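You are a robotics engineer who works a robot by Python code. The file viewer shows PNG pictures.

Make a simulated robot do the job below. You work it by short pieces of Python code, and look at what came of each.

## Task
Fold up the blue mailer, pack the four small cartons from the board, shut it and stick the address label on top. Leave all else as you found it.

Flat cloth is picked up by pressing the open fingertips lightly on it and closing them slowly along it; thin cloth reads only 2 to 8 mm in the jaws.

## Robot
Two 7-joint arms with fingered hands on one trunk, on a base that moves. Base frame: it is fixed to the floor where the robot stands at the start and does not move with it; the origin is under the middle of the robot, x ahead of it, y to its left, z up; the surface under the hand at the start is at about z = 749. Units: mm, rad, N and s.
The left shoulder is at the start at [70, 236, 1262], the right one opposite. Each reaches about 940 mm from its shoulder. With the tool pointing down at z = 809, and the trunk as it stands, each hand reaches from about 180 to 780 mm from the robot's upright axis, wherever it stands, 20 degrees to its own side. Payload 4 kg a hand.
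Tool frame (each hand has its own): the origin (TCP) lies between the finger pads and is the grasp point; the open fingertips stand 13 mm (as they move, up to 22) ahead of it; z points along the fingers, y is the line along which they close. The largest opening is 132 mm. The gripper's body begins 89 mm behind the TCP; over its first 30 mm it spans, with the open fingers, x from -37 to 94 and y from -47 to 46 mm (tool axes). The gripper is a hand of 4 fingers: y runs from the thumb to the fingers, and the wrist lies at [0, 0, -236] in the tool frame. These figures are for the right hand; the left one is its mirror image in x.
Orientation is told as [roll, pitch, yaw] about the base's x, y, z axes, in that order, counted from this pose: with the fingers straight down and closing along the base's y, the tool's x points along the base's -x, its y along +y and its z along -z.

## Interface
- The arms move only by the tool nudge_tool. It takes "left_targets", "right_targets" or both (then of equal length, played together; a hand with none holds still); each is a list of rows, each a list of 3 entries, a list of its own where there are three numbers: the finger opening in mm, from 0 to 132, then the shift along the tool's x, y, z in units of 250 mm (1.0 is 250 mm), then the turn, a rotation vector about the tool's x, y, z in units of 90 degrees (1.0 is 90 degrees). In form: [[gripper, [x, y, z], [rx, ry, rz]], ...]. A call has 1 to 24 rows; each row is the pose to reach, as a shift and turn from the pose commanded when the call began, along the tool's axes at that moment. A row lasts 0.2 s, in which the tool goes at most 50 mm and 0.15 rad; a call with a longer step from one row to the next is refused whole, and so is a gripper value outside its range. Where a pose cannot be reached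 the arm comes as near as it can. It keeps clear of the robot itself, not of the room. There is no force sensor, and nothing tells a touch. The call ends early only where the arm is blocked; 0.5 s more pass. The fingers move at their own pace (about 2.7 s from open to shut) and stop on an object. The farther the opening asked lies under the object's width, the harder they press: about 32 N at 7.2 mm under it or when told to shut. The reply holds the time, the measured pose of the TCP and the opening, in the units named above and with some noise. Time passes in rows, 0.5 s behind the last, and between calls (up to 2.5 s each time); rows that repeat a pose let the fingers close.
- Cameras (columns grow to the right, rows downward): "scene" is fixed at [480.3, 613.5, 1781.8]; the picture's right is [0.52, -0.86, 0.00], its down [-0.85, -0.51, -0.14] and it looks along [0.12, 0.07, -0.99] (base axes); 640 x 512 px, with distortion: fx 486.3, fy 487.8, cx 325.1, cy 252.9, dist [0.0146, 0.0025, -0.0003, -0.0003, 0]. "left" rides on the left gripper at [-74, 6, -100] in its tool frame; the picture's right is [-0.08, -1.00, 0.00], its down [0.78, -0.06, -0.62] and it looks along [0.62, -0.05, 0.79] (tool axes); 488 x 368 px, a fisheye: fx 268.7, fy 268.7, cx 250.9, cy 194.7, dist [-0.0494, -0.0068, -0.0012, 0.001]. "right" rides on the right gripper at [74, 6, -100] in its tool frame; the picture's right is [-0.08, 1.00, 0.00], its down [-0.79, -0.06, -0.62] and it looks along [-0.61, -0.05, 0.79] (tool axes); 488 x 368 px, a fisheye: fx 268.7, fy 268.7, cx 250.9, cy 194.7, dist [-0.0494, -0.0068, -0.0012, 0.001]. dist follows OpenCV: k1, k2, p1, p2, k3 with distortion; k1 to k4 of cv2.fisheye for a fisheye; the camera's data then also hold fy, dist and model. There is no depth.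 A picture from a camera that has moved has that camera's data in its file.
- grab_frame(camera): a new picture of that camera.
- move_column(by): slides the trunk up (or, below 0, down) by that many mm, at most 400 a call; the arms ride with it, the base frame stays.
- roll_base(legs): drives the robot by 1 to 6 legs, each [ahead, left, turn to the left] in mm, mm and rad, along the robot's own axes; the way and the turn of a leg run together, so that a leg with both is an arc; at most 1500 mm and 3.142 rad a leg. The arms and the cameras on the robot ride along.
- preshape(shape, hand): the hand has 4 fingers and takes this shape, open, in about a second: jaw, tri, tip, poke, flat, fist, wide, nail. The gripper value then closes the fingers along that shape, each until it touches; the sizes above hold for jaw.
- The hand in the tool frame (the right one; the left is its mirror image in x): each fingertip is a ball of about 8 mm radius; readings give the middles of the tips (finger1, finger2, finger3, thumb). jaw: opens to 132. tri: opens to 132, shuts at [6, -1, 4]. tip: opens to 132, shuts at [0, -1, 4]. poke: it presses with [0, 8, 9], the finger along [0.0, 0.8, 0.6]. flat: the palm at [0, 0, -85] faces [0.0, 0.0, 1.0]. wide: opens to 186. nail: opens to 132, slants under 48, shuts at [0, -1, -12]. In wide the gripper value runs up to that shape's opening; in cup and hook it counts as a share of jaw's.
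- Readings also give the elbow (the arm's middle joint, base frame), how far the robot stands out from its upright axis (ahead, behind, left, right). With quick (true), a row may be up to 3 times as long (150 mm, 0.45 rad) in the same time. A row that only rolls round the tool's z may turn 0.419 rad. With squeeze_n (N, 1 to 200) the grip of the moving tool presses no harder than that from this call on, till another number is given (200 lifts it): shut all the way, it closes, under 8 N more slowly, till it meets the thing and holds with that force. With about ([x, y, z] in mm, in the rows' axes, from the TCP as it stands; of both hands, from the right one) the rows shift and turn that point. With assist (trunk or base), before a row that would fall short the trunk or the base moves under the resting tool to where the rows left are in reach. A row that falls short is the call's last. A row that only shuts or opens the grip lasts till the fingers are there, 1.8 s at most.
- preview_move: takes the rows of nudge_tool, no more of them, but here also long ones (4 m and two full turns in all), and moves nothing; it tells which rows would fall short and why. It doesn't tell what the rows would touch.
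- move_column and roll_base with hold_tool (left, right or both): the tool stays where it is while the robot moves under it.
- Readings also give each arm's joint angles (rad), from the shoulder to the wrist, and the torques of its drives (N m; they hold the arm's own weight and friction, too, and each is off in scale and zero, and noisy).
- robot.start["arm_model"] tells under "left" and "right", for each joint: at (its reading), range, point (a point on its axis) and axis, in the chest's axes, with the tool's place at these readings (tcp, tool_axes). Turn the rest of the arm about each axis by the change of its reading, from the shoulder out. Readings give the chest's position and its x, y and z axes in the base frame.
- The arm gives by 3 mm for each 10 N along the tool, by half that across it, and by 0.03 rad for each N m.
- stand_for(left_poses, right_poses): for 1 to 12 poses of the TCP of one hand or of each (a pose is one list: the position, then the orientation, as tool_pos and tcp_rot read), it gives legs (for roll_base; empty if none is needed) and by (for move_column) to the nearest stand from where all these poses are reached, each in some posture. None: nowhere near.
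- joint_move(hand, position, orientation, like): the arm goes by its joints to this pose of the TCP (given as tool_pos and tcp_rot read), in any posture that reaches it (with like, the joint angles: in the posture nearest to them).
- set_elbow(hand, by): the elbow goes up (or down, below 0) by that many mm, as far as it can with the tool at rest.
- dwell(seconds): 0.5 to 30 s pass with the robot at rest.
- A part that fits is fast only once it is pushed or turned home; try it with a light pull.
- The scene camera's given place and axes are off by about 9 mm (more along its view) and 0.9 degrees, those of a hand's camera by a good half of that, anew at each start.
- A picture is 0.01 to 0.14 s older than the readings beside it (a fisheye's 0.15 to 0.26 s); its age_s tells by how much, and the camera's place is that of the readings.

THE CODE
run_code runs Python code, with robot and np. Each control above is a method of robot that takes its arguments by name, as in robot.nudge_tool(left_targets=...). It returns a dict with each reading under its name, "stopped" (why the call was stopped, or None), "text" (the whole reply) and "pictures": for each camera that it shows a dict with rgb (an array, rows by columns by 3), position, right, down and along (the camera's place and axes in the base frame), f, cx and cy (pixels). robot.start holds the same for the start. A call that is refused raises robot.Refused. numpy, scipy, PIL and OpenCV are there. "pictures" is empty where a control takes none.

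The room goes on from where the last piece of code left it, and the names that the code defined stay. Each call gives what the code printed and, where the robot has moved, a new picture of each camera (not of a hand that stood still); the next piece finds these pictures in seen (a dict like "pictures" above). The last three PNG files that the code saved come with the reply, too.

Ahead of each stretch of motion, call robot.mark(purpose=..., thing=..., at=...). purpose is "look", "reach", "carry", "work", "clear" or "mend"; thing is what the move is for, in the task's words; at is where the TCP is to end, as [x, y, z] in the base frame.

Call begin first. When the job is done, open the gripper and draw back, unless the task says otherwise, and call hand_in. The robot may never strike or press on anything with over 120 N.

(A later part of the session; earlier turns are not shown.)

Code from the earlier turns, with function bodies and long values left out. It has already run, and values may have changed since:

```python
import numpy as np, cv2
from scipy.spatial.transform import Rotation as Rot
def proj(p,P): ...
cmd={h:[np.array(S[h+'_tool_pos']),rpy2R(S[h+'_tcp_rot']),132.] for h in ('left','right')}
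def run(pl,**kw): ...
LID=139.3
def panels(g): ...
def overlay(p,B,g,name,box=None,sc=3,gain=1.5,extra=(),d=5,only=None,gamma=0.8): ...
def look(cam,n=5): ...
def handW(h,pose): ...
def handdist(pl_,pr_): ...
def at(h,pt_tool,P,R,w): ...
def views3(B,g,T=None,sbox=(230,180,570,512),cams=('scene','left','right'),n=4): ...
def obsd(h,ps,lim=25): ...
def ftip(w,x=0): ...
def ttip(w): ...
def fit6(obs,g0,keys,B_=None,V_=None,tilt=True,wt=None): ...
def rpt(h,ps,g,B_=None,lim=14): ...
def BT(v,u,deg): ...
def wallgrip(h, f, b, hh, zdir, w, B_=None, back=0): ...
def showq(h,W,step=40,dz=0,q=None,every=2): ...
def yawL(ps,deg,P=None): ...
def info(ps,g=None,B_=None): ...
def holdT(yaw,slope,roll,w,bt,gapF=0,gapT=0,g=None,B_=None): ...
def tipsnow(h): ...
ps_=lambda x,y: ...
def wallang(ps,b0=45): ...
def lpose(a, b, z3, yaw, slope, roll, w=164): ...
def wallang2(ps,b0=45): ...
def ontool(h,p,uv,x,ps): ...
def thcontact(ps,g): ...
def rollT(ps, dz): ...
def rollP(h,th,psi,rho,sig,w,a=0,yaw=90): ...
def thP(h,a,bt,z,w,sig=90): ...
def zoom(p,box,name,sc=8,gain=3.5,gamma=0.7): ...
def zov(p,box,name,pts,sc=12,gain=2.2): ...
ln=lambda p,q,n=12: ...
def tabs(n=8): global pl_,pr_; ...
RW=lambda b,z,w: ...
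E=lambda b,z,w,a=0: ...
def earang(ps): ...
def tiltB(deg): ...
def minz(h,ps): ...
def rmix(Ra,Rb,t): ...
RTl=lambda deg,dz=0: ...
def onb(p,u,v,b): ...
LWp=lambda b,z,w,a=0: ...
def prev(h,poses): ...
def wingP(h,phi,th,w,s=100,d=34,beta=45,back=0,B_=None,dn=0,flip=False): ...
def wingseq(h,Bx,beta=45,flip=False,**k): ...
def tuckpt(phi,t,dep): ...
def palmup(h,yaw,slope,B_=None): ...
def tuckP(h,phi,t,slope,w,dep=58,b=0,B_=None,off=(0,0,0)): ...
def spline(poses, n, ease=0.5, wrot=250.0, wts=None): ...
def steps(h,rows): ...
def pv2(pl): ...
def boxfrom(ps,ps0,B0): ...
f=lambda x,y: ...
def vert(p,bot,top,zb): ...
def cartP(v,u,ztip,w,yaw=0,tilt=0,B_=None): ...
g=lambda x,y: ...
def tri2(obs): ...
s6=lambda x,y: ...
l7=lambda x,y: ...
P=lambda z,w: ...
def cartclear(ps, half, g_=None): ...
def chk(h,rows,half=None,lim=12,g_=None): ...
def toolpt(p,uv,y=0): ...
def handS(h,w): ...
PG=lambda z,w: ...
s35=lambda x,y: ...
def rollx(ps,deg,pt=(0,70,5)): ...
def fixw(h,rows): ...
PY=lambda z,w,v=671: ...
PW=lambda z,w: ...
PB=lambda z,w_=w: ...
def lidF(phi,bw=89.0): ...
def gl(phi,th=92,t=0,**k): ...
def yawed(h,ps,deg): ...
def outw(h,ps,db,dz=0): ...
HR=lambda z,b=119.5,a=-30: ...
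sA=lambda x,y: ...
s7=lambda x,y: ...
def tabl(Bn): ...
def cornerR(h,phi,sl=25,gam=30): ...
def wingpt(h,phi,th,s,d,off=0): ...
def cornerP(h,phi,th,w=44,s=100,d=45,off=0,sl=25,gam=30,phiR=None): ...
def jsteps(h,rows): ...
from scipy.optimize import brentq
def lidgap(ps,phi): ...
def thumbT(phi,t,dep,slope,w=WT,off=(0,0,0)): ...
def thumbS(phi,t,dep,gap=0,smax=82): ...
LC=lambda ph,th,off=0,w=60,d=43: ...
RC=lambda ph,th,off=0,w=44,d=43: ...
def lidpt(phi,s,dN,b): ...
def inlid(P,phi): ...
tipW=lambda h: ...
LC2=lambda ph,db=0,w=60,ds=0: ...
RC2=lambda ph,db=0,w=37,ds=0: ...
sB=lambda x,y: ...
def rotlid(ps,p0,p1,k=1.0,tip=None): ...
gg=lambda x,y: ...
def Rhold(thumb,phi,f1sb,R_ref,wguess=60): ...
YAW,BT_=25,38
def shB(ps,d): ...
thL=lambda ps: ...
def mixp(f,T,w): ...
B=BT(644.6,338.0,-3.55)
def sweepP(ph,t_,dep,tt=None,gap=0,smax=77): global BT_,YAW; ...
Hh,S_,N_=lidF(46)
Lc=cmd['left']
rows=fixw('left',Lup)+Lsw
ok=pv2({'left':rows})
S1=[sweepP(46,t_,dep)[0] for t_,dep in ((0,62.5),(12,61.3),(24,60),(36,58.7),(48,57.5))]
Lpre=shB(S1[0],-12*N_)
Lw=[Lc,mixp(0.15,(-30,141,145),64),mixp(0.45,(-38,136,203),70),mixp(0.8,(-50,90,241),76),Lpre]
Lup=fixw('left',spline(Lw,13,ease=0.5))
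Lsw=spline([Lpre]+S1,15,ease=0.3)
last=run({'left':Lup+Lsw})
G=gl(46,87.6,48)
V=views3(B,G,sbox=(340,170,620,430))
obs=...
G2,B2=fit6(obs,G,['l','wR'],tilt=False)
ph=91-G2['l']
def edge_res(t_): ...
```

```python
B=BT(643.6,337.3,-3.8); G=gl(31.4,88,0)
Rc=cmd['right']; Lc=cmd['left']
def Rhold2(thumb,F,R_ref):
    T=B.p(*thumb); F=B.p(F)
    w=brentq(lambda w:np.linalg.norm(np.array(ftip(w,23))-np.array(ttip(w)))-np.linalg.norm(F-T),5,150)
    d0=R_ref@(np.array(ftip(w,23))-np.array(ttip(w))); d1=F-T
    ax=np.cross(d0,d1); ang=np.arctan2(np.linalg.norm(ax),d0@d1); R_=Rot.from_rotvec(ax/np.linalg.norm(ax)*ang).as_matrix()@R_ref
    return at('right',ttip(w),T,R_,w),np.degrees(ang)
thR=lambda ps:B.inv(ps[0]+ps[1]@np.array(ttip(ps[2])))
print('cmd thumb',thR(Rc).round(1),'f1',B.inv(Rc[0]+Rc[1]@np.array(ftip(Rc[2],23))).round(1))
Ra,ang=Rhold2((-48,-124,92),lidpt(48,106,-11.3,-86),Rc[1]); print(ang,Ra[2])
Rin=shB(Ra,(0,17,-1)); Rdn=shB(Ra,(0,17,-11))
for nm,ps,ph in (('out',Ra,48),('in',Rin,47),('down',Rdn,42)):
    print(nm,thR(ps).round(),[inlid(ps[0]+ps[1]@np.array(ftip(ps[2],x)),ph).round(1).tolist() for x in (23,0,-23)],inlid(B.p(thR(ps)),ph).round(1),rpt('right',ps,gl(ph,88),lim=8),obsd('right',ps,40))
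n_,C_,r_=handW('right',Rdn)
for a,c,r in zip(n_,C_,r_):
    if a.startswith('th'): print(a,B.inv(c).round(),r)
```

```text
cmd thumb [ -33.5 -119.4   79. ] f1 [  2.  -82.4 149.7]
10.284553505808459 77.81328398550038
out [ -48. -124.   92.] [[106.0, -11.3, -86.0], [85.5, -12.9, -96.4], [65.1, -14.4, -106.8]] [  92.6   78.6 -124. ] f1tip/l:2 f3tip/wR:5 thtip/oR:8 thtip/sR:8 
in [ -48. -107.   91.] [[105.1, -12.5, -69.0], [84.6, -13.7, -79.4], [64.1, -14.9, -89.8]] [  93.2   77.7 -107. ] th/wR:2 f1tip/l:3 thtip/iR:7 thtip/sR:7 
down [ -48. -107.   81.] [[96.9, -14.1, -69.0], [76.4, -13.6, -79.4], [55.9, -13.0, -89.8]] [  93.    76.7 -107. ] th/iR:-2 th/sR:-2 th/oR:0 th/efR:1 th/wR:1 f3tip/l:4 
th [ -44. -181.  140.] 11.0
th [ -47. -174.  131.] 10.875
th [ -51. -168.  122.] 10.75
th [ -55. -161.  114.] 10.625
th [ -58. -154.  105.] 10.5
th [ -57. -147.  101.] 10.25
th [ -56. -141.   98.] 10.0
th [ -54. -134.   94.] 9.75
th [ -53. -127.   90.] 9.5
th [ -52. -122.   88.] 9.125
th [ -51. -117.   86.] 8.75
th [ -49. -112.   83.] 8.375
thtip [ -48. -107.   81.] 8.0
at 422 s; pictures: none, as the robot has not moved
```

```python
Lw=[Lc]+[sweepP(p_,0,d_)[0] for p_,d_ in ((38,53),(45,58),(51.5,62.5))]
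Lb=spline(Lw,11,ease=0.5)
R1=shB(Rc,(1,-2,9)); R2=shB(Rc,(-2,-6,12))
Rgo=spline([Rc,R1,R2,Ra],11,ease=0.3,wts=[9.,6.,16.])
Rgo=fixw('right',Rgo)
for ps in Rgo: print(thR(ps).round(),round(ps[2],1),inlid(ps[0]+ps[1]@np.array(ftip(ps[2],23)),48).round())
pl={'left':Lb,'right':Rgo}; assert pv2(pl)
print([handdist(a,b) for a,b in zip(Lb[::5],Rgo[::5])])
robot.mark(purpose='mend',thing='lid of the blue mailer',at=Ra[0].round().tolist())
last=run(pl)
G=gl(48,87.6,0); V=views3(B,G,sbox=(340,170,620,430),cams=('left','right'))
print(last['right_fingertips'],last['left_fingertips'])
```

```text
[ -33. -120.   82.] 66.3 [104.   1. -83.]
[ -33. -120.   84.] 66.3 [106.  -2. -83.]
[ -33. -121.   87.] 66.3 [107.  -3. -84.]
[ -33. -122.   89.] 66.3 [109.  -4. -85.]
[ -35. -125.   91.] 66.3 [112.  -4. -88.]
[ -37. -125.   92.] 66.3 [112.  -4. -88.]
[ -40. -125.   91.] 70.1 [111.  -6. -88.]
[ -42. -125.   92.] 70.1 [110.  -7. -88.]
[ -45. -125.   92.] 74.4 [109.  -9. -87.]
[ -46. -124.   92.] 74.4 [107.  -9. -87.]
[ -48. -124.   92.] 77.8 [106. -11. -86.]
11 rows {'left': (np.float64(7.6), 0.004), 'right': (np.float64(3.7), 0.036)} every row is in reach
[('f1tip', 'f1tip', 67), ('f1tip', 'f1', 83), ('f1tip', 'f1', 98)]
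t 425.2 stopped None
  >> left joints allow a turn about the tool's z of: [5.585, -0.524]
  >> right joints allow a turn about the tool's z of: [1.396, -5.061]
  left pos [ 605.6  411.8 1002.6] err [-0.1 -0.7 -0.9] rot err [0.001 0.007 0.001] w 76.8 elbow [ 409.  685. 1357.] q [ 1.86  0.55 -1.83  1.9  -1.24  0.03  2.42]
  right pos [601.2 281.5 871.6] err [-0.8  1.4 -0.6] rot err [ 0.001 -0.     0.003] w 76.6 elbow [ 427. -185. 1186.] q [ 1.23  0.86 -1.84  1.76 -0.22  0.25  1.81]
[[22.7, 45.9, 5.6], [-0.1, 47.0, 5.5], [-22.3, 45.9, 4.8], [-0.1, -48.6, 4.3]] [[-22.7, 45.6, 4.8], [0.0, 46.1, 5.4], [22.7, 45.4, 4.2], [0.0, -46.7, 3.4]]
at 425 s; pictures: scene, right, left, a.png, b.png
```

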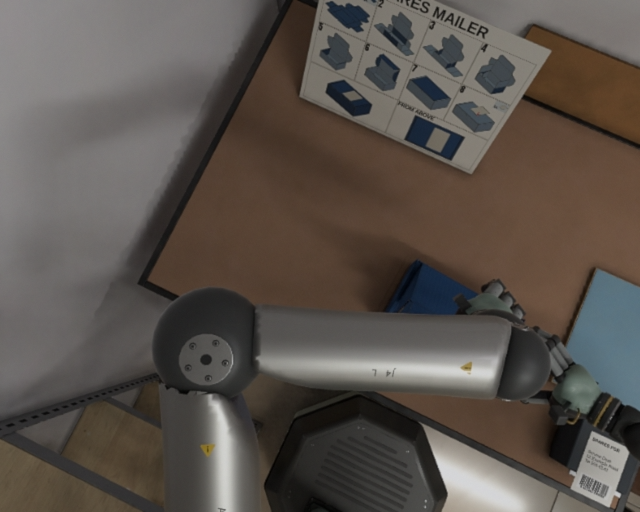

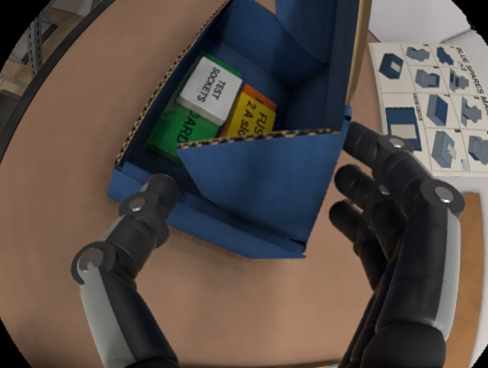

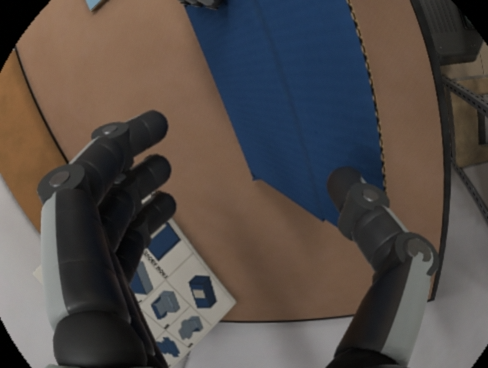

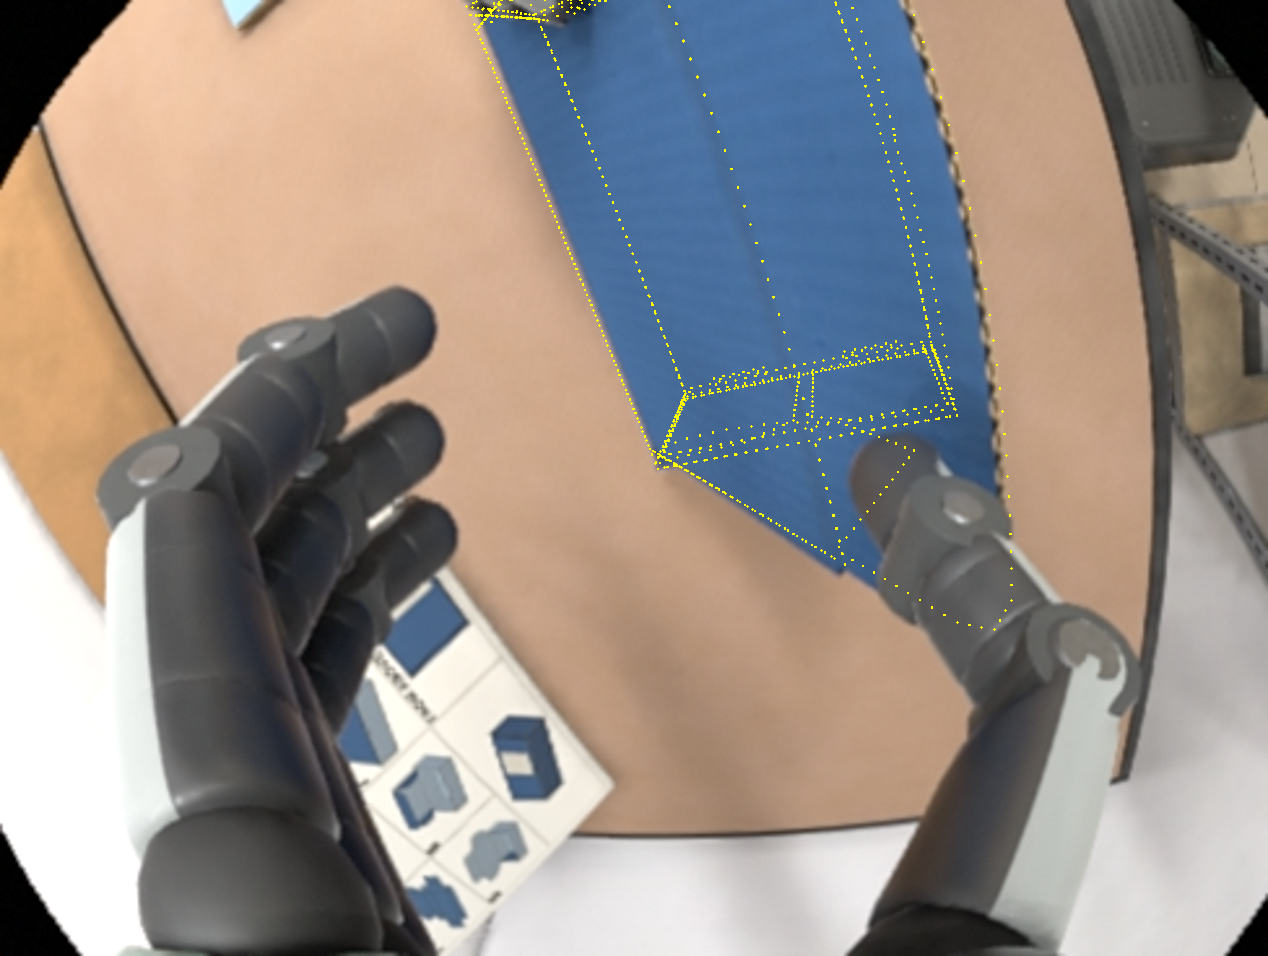

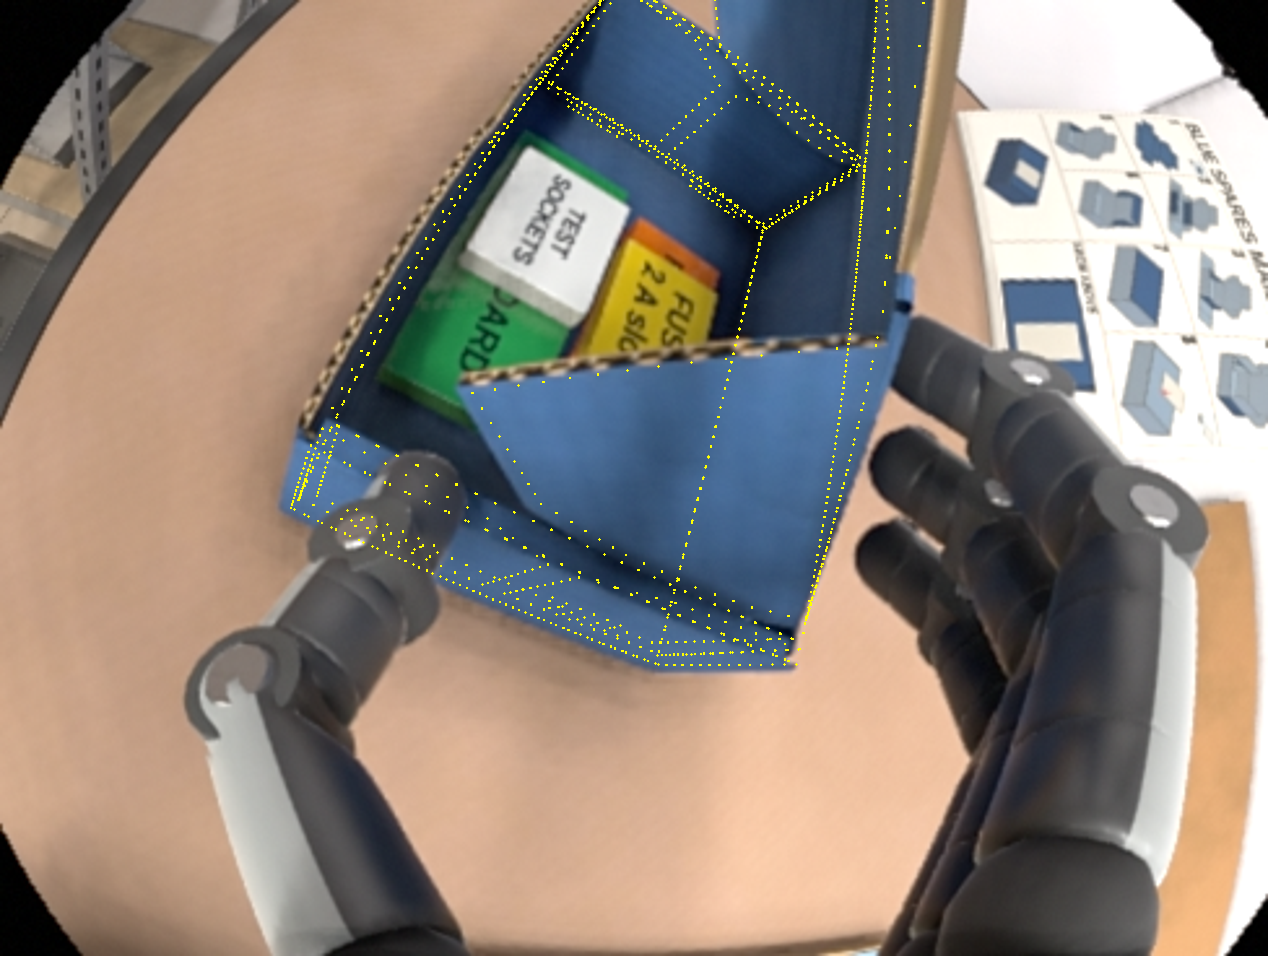

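```python
obs=[('right','oR',2,gg(793,669)),('right','oR',0,gg(280,512)),('right','wR',5,gg(461,384)),('right','wR',6,gg(882,343)),
('left','oL',2,gg(657,468)),('left','l',2,gg(841,574))]
G2,B2=fit6(obs,G,['l','wR'],tilt=False); print(tabl(B2))
B=BT(*tabl(B2)[0][:2],tabl(B2)[1]); Rc=cmd['right']
print('thumb now',thR(Rc).round(1),'f1',inlid(Rc[0]+Rc[1]@np.array(ftip(Rc[2],23)),91-G2['l']).round(1))
Rin,a1=Rhold2((-48,-107,91),lidpt(48.5,106,-11.3,-81),Rc[1]); Rdn,a2=Rhold2((-48,-106.5,78.5),lidpt(43,104,-11.3,-81),Rc[1])
for nm,ps,ph in (('in',Rin,48),('down',Rdn,42)):
    print(nm,round(ps[2],1),thR(ps).round(),(B.R.T@ps[1][:,2]).round(2),[inlid(ps[0]+ps[1]@np.array(ftip(ps[2],x)),ph).round(1).tolist() for x in (23,0,-23)],rpt('right',ps,gl(ph,88),lim=8),obsd('right',ps,50))
jsteps('right',[Rin,Rdn])
for t_,dep in ((0,62.5),(30,60),(60,57),(90,54),(105,52)):
    ps,sl=sweepP(42,t_,dep,gap=2); print(t_,round(sl),round(lidgap(ps,42)),handdist(ps,Rdn),rpt('left',ps,gl(42,88,t_),lim=8),'|',rpt('right',Rdn,gl(42,88,t_),lim=25))
```

```text
{'b': 89.0, 'f': 89.5, 'efR': 89, 'ebR': 89, 'efL': 90, 'ebL': 90, 'l': 41.7, 'oR': 89, 'sR': 92, 'iR': 88, 'wL': 87.6, 'oL': 90, 'sL': 90, 'iL': 90, 'wR': 87.6, 't': 0} shift [-2.2 -1.3  0. ] rot [-0.   -0.   -0.52] 
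res [-2.  -0.6  0.6 -2.6  1.4  0.6  0.1  0.2  0.7 -1.1 -0.  -2.8]
(array([641.3, 336.2, 749.3]), np.float64(-4.32))
thumb now [ -44.7 -123.2   92. ] f1 [104.3 -11.2 -84.6]
in 75.4 [ -48. -107.   91.] [ 0.16  0.89 -0.44] [[105.9, -12.2, -81.0], [85.2, -12.5, -91.0], [64.5, -12.7, -101.0]] f1tip/l:3 f3tip/wR:5 thtip/iR:7 thtip/sR:7 
down 75.2 [ -48. -106.   78.] [ 0.17  0.9  -0.4 ] [[103.8, -13.1, -81.0], [82.8, -12.8, -90.4], [61.8, -12.5, -99.8]] th/iR:-5 th/sR:-5 th/oR:-4 th/efR:-2 f3tip/l:3 th/wR:4 
0 [ 1.13  0.87 -1.82  1.77 -0.08  0.22  1.83] e0.000 dq0.14 elb [ 396. -227. 1159.]
1 [ 1.09  0.86 -1.83  1.75 -0.01  0.24  1.73] e0.000 dq0.10 elb [ 393. -225. 1150.]
0 77 64 ('f1tip', 'f1', 86) thtip/t:0 | th/iR:-5 th/sR:-5 th/oR:-4 th/efR:-2 f3tip/l:3 th/wR:4 th/f:10
30 77 33 ('f1tip', 'f1tip', 67) thtip/t:0 | th/iR:-5 th/sR:-5 th/oR:-4 th/efR:-2 f3tip/l:3 th/wR:4 th/f:10
60 77 12 ('f1tip', 'f1tip', 49) thtip/t:0 | th/iR:-5 th/sR:-5 th/oR:-4 th/efR:-2 f3tip/l:3 th/wR:4 th/f:10
90 77 6 ('f1', 'f1tip', 40) thtip/t:0 f1tip/l:6 | th/iR:-5 th/sR:-5 th/oR:-4 th/efR:-2 f3tip/l:3 th/wR:4 th/f:10
105 77 8 ('f1', 'f1tip', 41) thtip/t:0 | th/iR:-5 th/sR:-5 th/oR:-4 th/efR:-2 f3tip/l:3 th/wR:4 th/f:10
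at 425 s; pictures: none, as the robot has not moved
```

```python
Rin=(Rin[0],Rin[1],Rc[2]); Rdn=(Rdn[0],Rdn[1],Rc[2])
Rin=at('right',ttip(Rc[2]),B.p(-48,-107,91),Rin[1],Rc[2]); Rdn=at('right',ttip(Rc[2]),B.p(-48,-106.5,78.5),Rdn[1],Rc[2])
Rgo=spline([Rc,Rin,Rdn],8,ease=0.4)
Lc=cmd['left']
La=spline([Lc,sweepP(48.5,0,62.5)[0]],8,ease=0.0)
Lsw=spline([La[-1]]+[sweepP(42,t_,dep)[0] for t_,dep in ((0,62.5),(12,61.3),(24,60),(36,58.7),(48,57.5))],14,ease=0.3)
pl={'left':La+Lsw,'right':Rgo+[Rdn]*len(Lsw)}; assert pv2(pl)
robot.mark(purpose='work',thing='tuck flap of the lid',at=Lsw[-1][0].round().tolist())
last=run(pl)
G=gl(42,88,48); V=views3(B,G,sbox=(340,170,620,430),cams=('left','right'))
print(last['right_fingertips'],last['left_fingertips'])
```

```text
22 rows {'left': (np.float64(6.0), 0.004), 'right': (np.float64(3.8), 0.032)} every row is in reach
t 430.0 stopped None
  >> left joints allow a turn about the tool's z of: [5.585, -0.524]
  >> right joints allow a turn about the tool's z of: [1.396, -5.061]
  left pos [560.5 409.4 936.6] err [-0.  -0.6  0.4] rot err [ 0.006  0.007 -0.   ] w 76.6 elbow [ 412.  694. 1319.] q [ 1.76  0.57 -1.89  2.03 -1.18 -0.14  2.5 ]
  right pos [597.7 292.5 867.5] err [1.2 2.1 5.2] rot err [ 0.004  0.01  -0.001] w 78.4 elbow [ 408. -185. 1152.] q [ 1.09  0.87 -1.82  1.76 -0.02  0.23  1.74]
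[[23.0, 47.4, 5.7], [-0.1, 47.0, 5.5], [-22.3, 45.9, 4.8], [0.0, -49.2, 3.8]] [[-22.7, 45.6, 4.8], [0.0, 46.1, 5.4], [22.7, 45.4, 4.2], [0.2, -47.8, 3.0]]
at 430 s; pictures: scene, right, left, a.png, b.png
```

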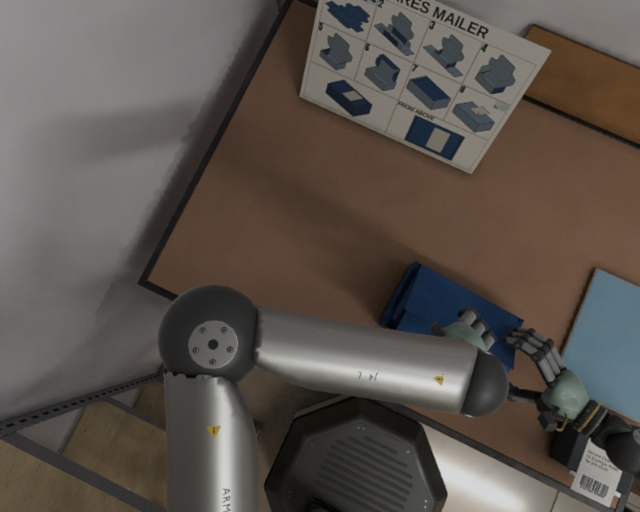

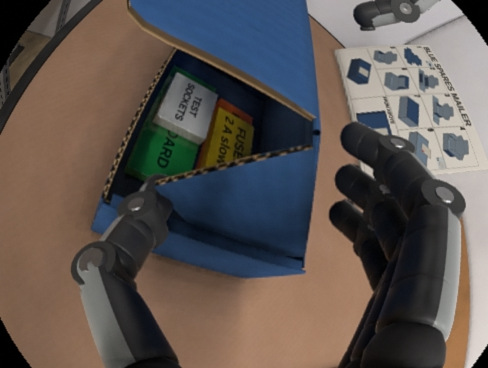

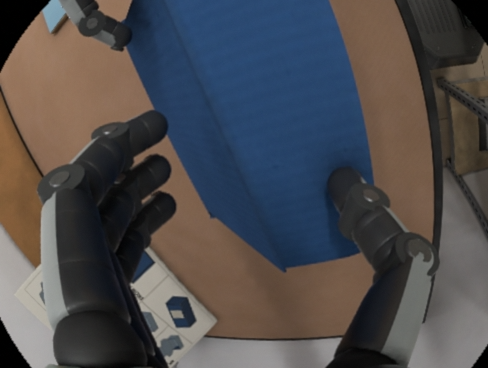

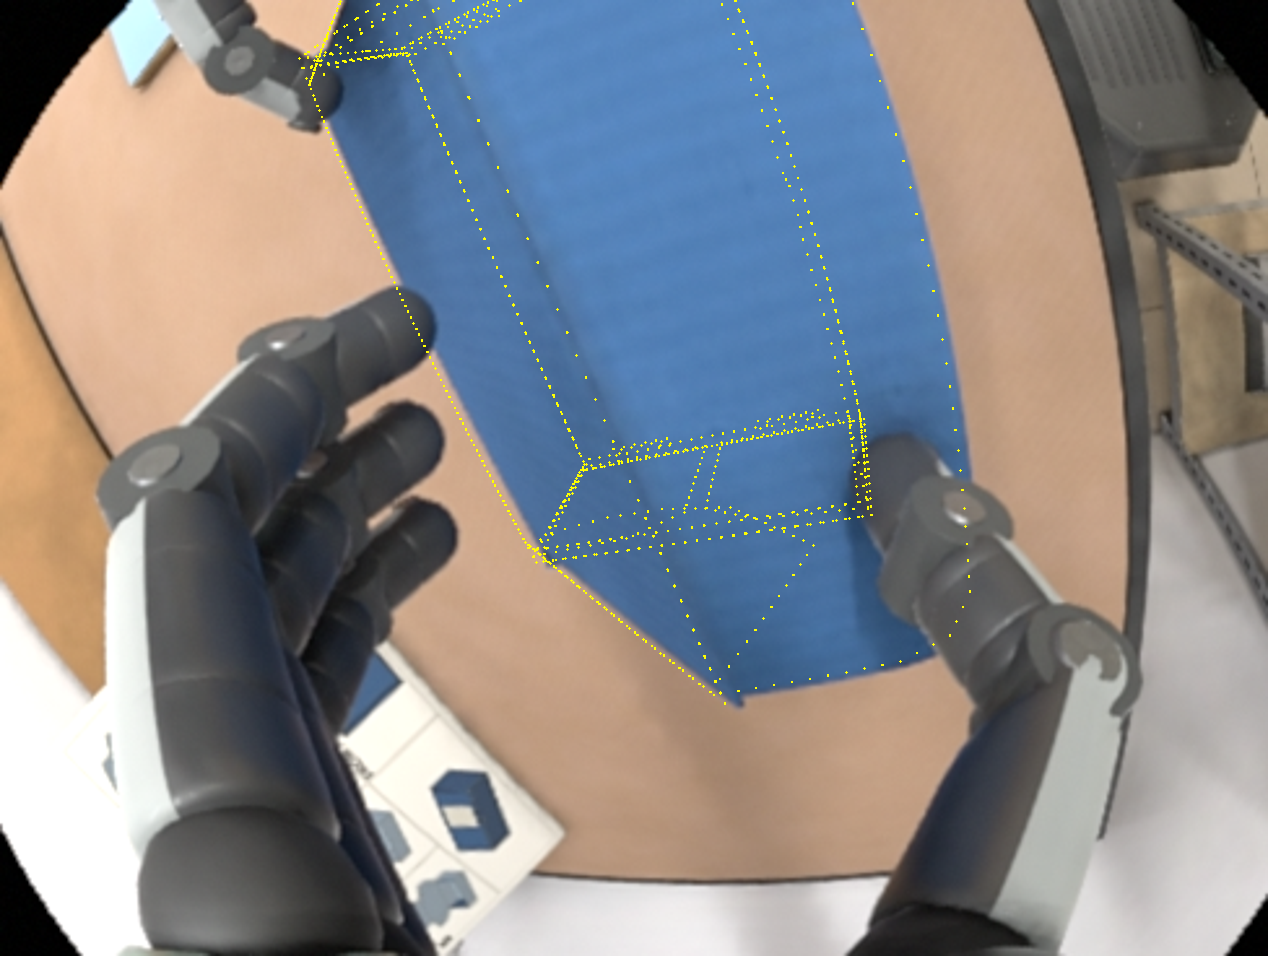

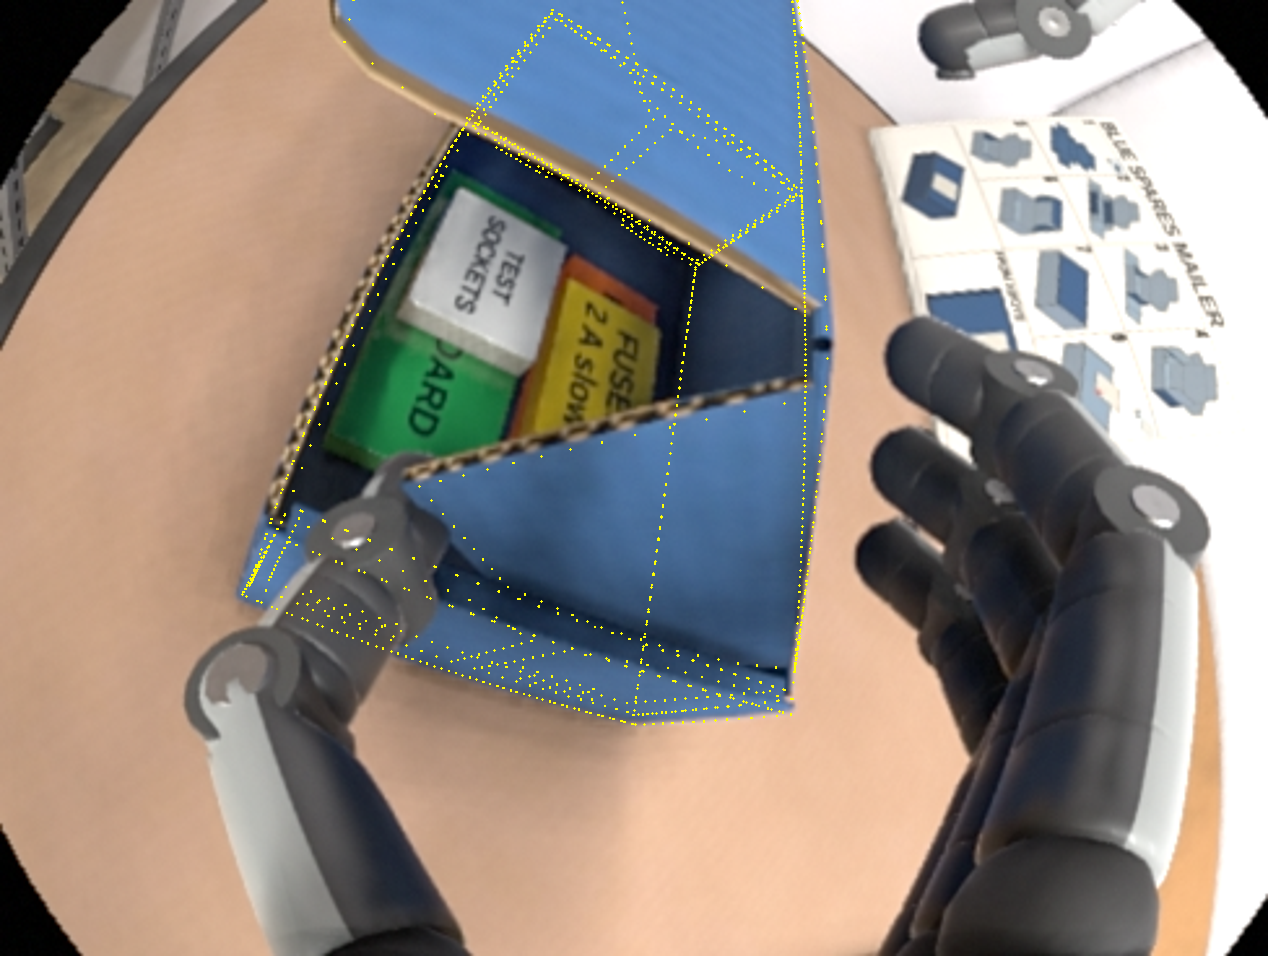

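```python
obs=[('right','oR',2,gg(794,712)),('right','oR',0,gg(237,598)),('right','wR',5,gg(406,477)),('right','wR',6,gg(808,384)),('right','t',0,gg(815,309)),('right','t',6,gg(335,32)),
('left','oL',2,gg(546,566)),('left','l',2,gg(742,708)),('scene','oL',0,np.array([380.0,324.3]))]
pS=look('scene',4); V['scene']=pS
G2,B2=fit6(obs[:-1],G,['l','wR','t'],tilt=False); print(tabl(B2))
overlay(pS,B2,G2,'a.png',box=(340,170,620,430),sc=3.5,gain=1.6)
overlay(V['left'],B2,G2,'b.png',sc=2.6,gain=1.6)
ph=91-G2['l']; Lc=cmd['left']
q=B2.inv(Lc[0]+Lc[1]@np.array(ttip(76))); Hh,S_,N_=lidF(ph); tt=np.radians(G2['t']); T_=S_*np.cos(tt)+N_*np.sin(tt); No=-N_*np.cos(tt)+S_*np.sin(tt); q=q-Hh-LID*S_
print('phi',ph,'dep',q@T_,'off',q@No,'b',q[1])
```

```text
{'b': 89.0, 'f': 89.5, 'efR': 89, 'ebR': 89, 'efL': 90, 'ebL': 90, 'l': 49.2, 'oR': 89, 'sR': 92, 'iR': 88, 'wL': 88, 'oL': 90, 'sL': 90, 'iL': 90, 'wR': 88.1, 't': 47.2} shift [-2.9  1.3  0. ] rot [-0.   -0.    0.54] 
res [-2.5 -1.9  0.3 -2.8  1.7  0.5  1.7 -1.2 -0.8  2.2 -1.5 -0.6 -0.  -0.5 -0.7 -1.6]
(array([638.6, 337.7, 749.3]), np.float64(-3.78))
phi 41.8 dep 54.06079685418786 off 8.728288532424374 b 36.55506019685306
at 430 s; pictures: a.png, b.png
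```

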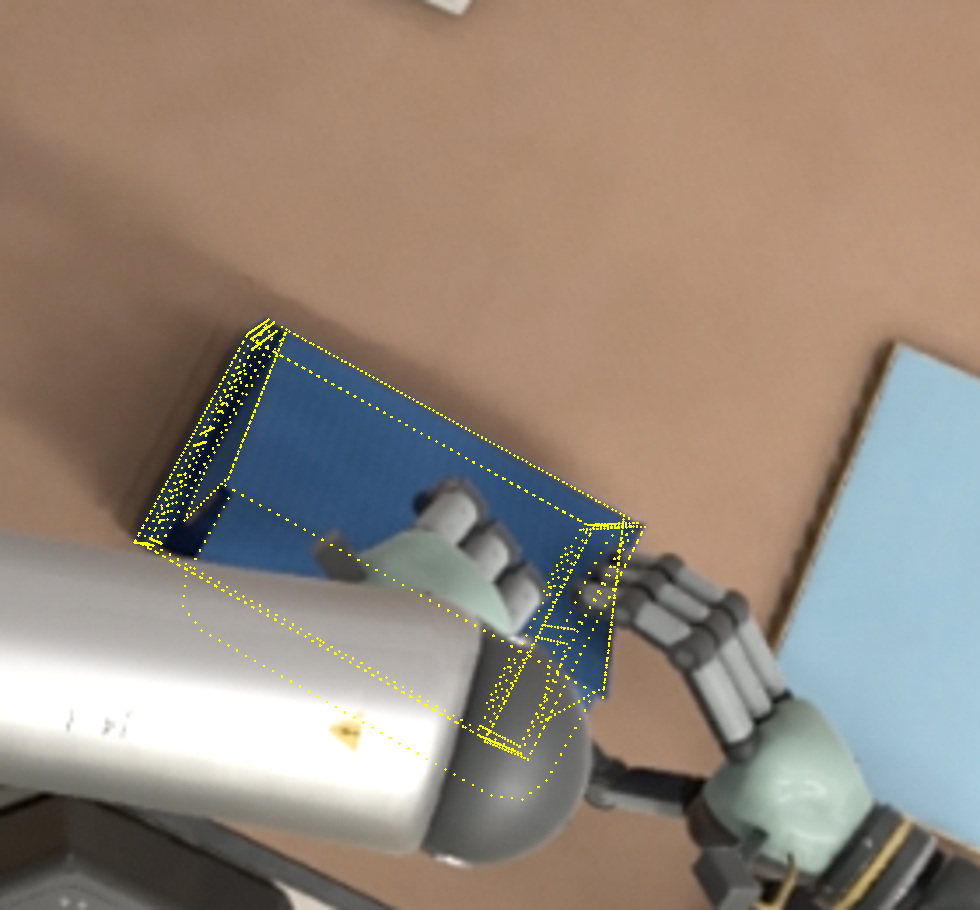

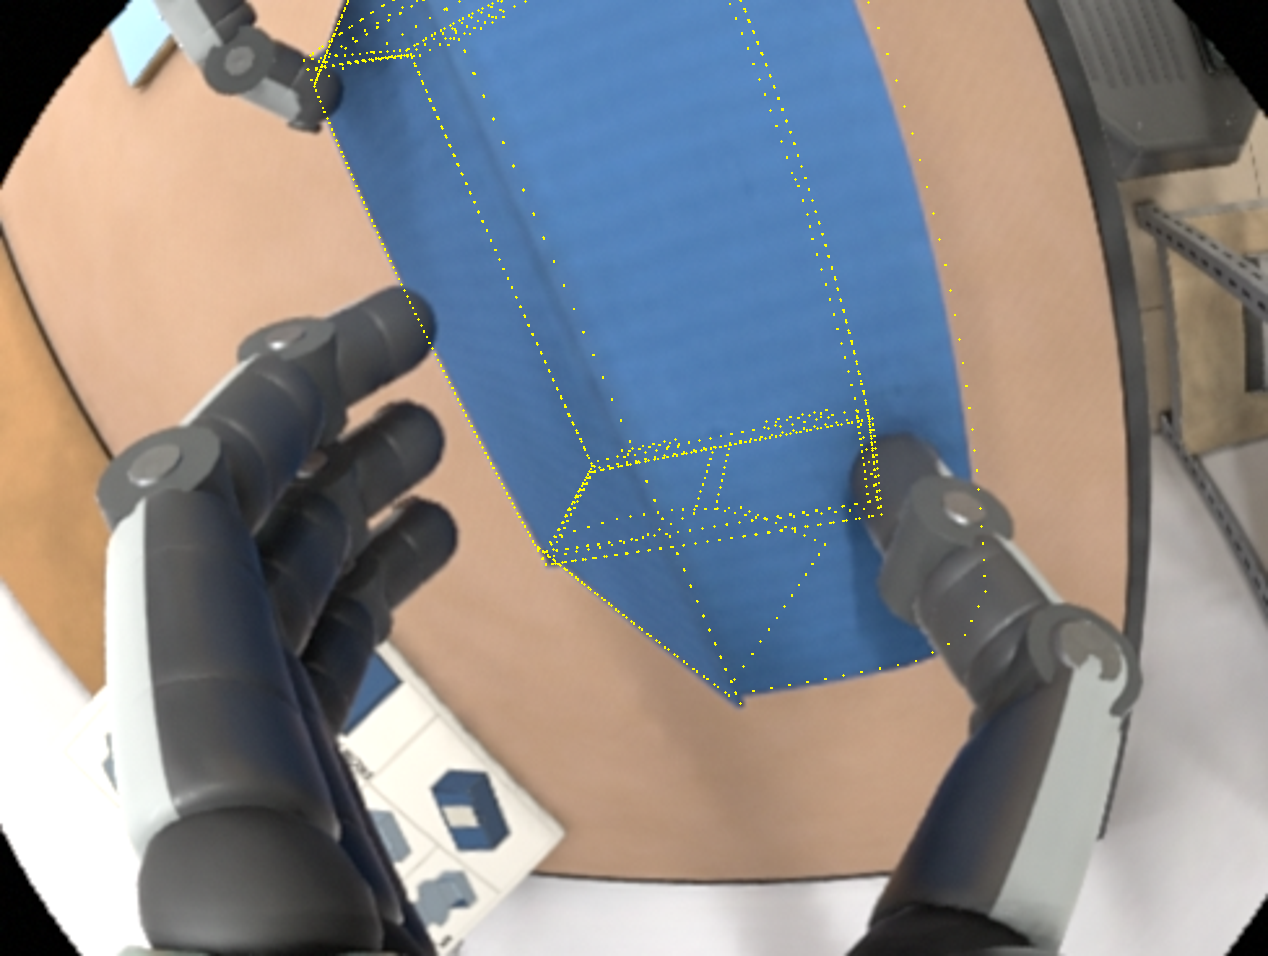

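```python
B=BT(639.4,337.5,-3.8); Lc=cmd['left']
W2=[sweepP(41.8,t_,dep,gap=2,smax=82) for t_,dep in ((60,54.5),(72,53.5),(84,52),(96,50.5),(106,49))]
print([(round(s),round(lidgap(p,41.8),1)) for p,s in W2])
Lsw=spline([Lc]+[p for p,s in W2],15,ease=0.4)
print([handdist(p,cmd['right']) for p in Lsw[::4]],rpt('left',Lsw[-1],gl(41.8,88,106),lim=12))
jsteps('left',Lsw[::3]); assert pv2({'left':Lsw})
robot.mark(purpose='work',thing='tuck flap of the lid',at=Lsw[-1][0].round().tolist())
last=run({'left':Lsw})
G=gl(41.8,88,106); V=views3(B,G,sbox=(340,170,620,430),cams=('left','right'))
print(last['right_fingertips'],last['left_fingertips'])
```

```text
[(82, np.float64(8.9)), (82, np.float64(4.8)), (82, np.float64(3.4)), (82, np.float64(4.2)), (82, np.float64(6.1))]
[('f1tip', 'f1tip', 55), ('f1tip', 'f1tip', 48), ('f1', 'f1tip', 41), ('f1', 'f1tip', 39)] thtip/t:-0 f1tip/l:6
0 [ 1.75  0.57 -1.9   2.02 -1.17 -0.13  2.48] e0.000 dq0.01 elb [ 471.  653. 1317.]
1 [ 1.74  0.54 -1.9   1.97 -1.19 -0.1   2.5 ] e0.000 dq0.05 elb [ 477.  642. 1315.]
2 [ 1.71  0.5  -1.91  1.91 -1.19 -0.08  2.52] e0.000 dq0.06 elb [ 483.  631. 1308.]
3 [ 1.69  0.48 -1.92  1.86 -1.18 -0.1   2.55] e0.000 dq0.05 elb [ 488.  622. 1299.]
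4 [ 1.67  0.45 -1.92  1.81 -1.17 -0.1   2.57] e0.000 dq0.05 elb [ 492.  614. 1293.]
15 rows {'left': (np.float64(5.7), 0.02)} every row is in reach
t 433.6 stopped None
  >> left joints allow a turn about the tool's z of: [5.76, -0.524]
  left pos [589.1 399.7 890.3] err [-1.3 -1.6  1.8] rot err [ 0.004  0.006 -0.002] w 74.4 elbow [ 439.  652. 1298.] q [ 1.68  0.43 -1.94  1.79 -1.16 -0.09  2.58]
  right pos [597.5 291.8 868.3] err [1.  1.4 6. ] rot err [ 0.002  0.005 -0.   ] w 78.4 elbow [ 412. -186. 1156.] q [ 1.11  0.87 -1.84  1.76 -0.01  0.23  1.75]
[[23.0, 47.4, 5.7], [-0.1, 47.0, 5.5], [-22.3, 45.9, 4.8], [0.0, -49.2, 3.8]] [[-22.7, 45.6, 4.8], [0.0, 46.1, 5.4], [22.7, 45.4, 4.2], [0.8, -44.9, 4.0]]
at 434 s; pictures: scene, left, a.png, b.png
```

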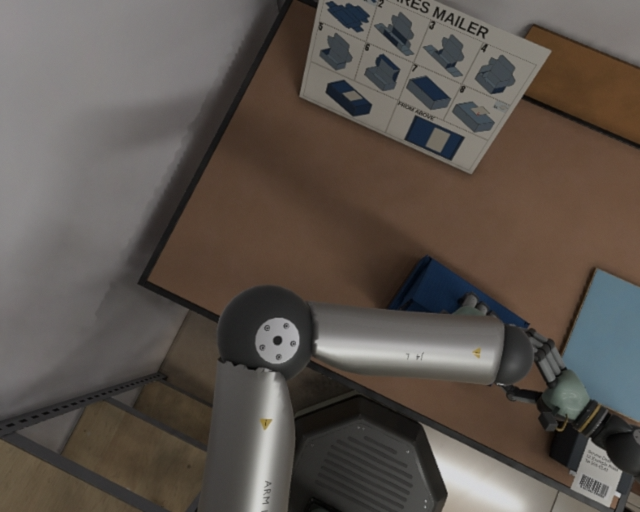

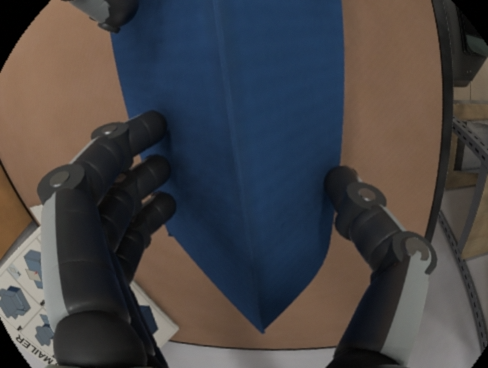

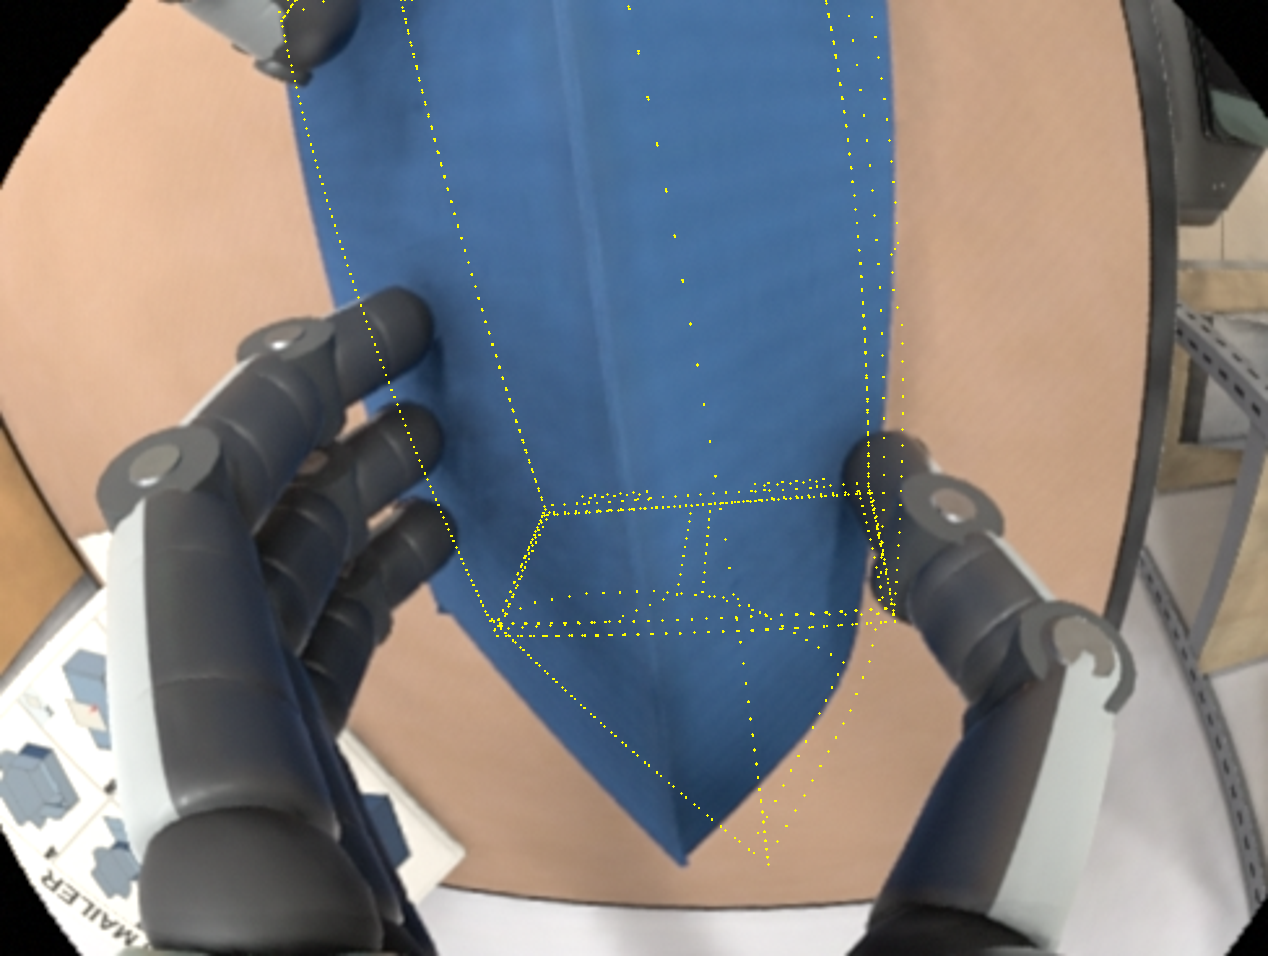

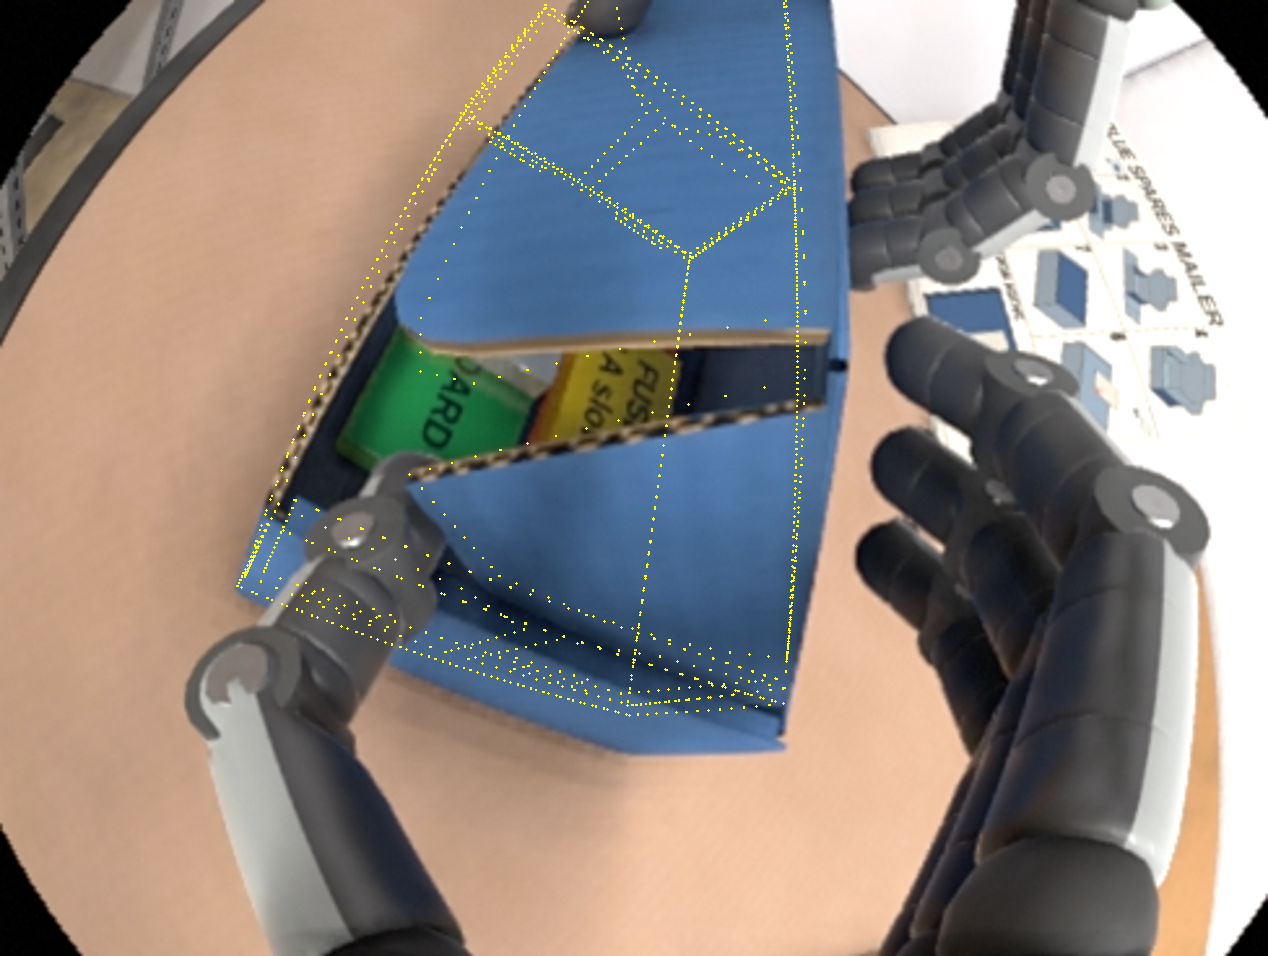

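```python
pS=look('scene',6); V['scene']=pS
obs=[('right','oR',2,gg(786,747)),('right','oR',0,gg(236,592)),('right','oR',1,gg(628,754)),('right','wR',5,gg(408,481)),('right','wR',6,gg(824,403)),('right','t',0,gg(828,337)),('right','t',7,gg(470,351)),
('left','oL',2,gg(438,610)),('left','l',2,gg(684,864))]
G2,B2=fit6(obs,G,['l','wR','t'],tilt=False); print(tabl(B2))
G3,B3=fit6(obs,G,['l','wR','t'],tilt=True)
overlay(pS,B2,G2,'a.png',box=(340,170,620,430),sc=3.5,gain=1.6)
overlay(V['left'],B2,G2,'b.png',sc=2.6,gain=1.6)
overlay(V['right'],B2,G2,'c.png',sc=2.6,gain=1.6)
def lstate(B_,g_):
    ph=91-g_['l']; P=np.array(last['left_tool_pos']); R_=cmd['left'][1]; tp=np.array(last['left_fingertips'])
    Hh,S_,N_=lidF(ph); tt=np.radians(g_['t']); T_=S_*np.cos(tt)+N_*np.sin(tt); No=-N_*np.cos(tt)+S_*np.sin(tt)
    q=B_.inv(P+R_@tp[3])-Hh-LID*S_; print('phi',ph,'t',g_['t'],'thumb dep %.1f off %.1f b %.1f'%(q@T_,q@No,q[1]))
    for p in tp[:3]:
        q=B_.inv(P+R_@p)-Hh; print('  finger s %.1f dN %.1f b %.1f'%(q@S_,q@N_,q[1]))
    print('  tuck tip',(Hh+LID*S_+70*T_).round(1))
lstate(B2,G2)
```

```text
{'b': 89.0, 'f': 89.5, 'efR': 89, 'ebR': 89, 'efL': 90, 'ebL': 90, 'l': 48.3, 'oR': 89, 'sR': 92, 'iR': 88, 'wL': 88, 'oL': 90, 'sL': 90, 'iL': 90, 'wR': 87.1, 't': 97.4} shift [10.1 -6.2  0. ] rot [-0.   -0.   -5.18] 
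res [-3.2 -1.   0.6 -3.4 -1.9 -2.8  2.4  0.9  0.2  0.6  0.5  0.3 -2.6  1.7  0.2  0.7 -1.  -0.1]
(array([649.1, 330.6, 749.3]), np.float64(-8.98))
{'b': 89.0, 'f': 89.5, 'efR': 89, 'ebR': 89, 'efL': 90, 'ebL': 90, 'l': 47.4, 'oR': 89, 'sR': 92, 'iR': 88, 'wL': 88, 'oL': 90, 'sL': 90, 'iL': 90, 'wR': 87.3, 't': 97.9} shift [11.6 -7.7 -0.8] rot [-0.37 -1.24 -5.27] 
res [-2.2  0.1  1.4 -0.8 -0.2 -1.   1.9  0.7  0.9 -0.7  1.  -1.4 -3.   1.9 -0.3  0.1 -0.4 -0.6]
phi 42.7 t 97.4 thumb dep 56.1 off 10.9 b 18.2
  finger s 88.9 dN -8.9 b -20.2
  finger s 85.3 dN -11.5 b 2.1
  finger s 83.8 dN -14.4 b 24.6
  tuck tip [-70.4   0.  113.1]
at 434 s; pictures: a.png, b.png, c.png
```

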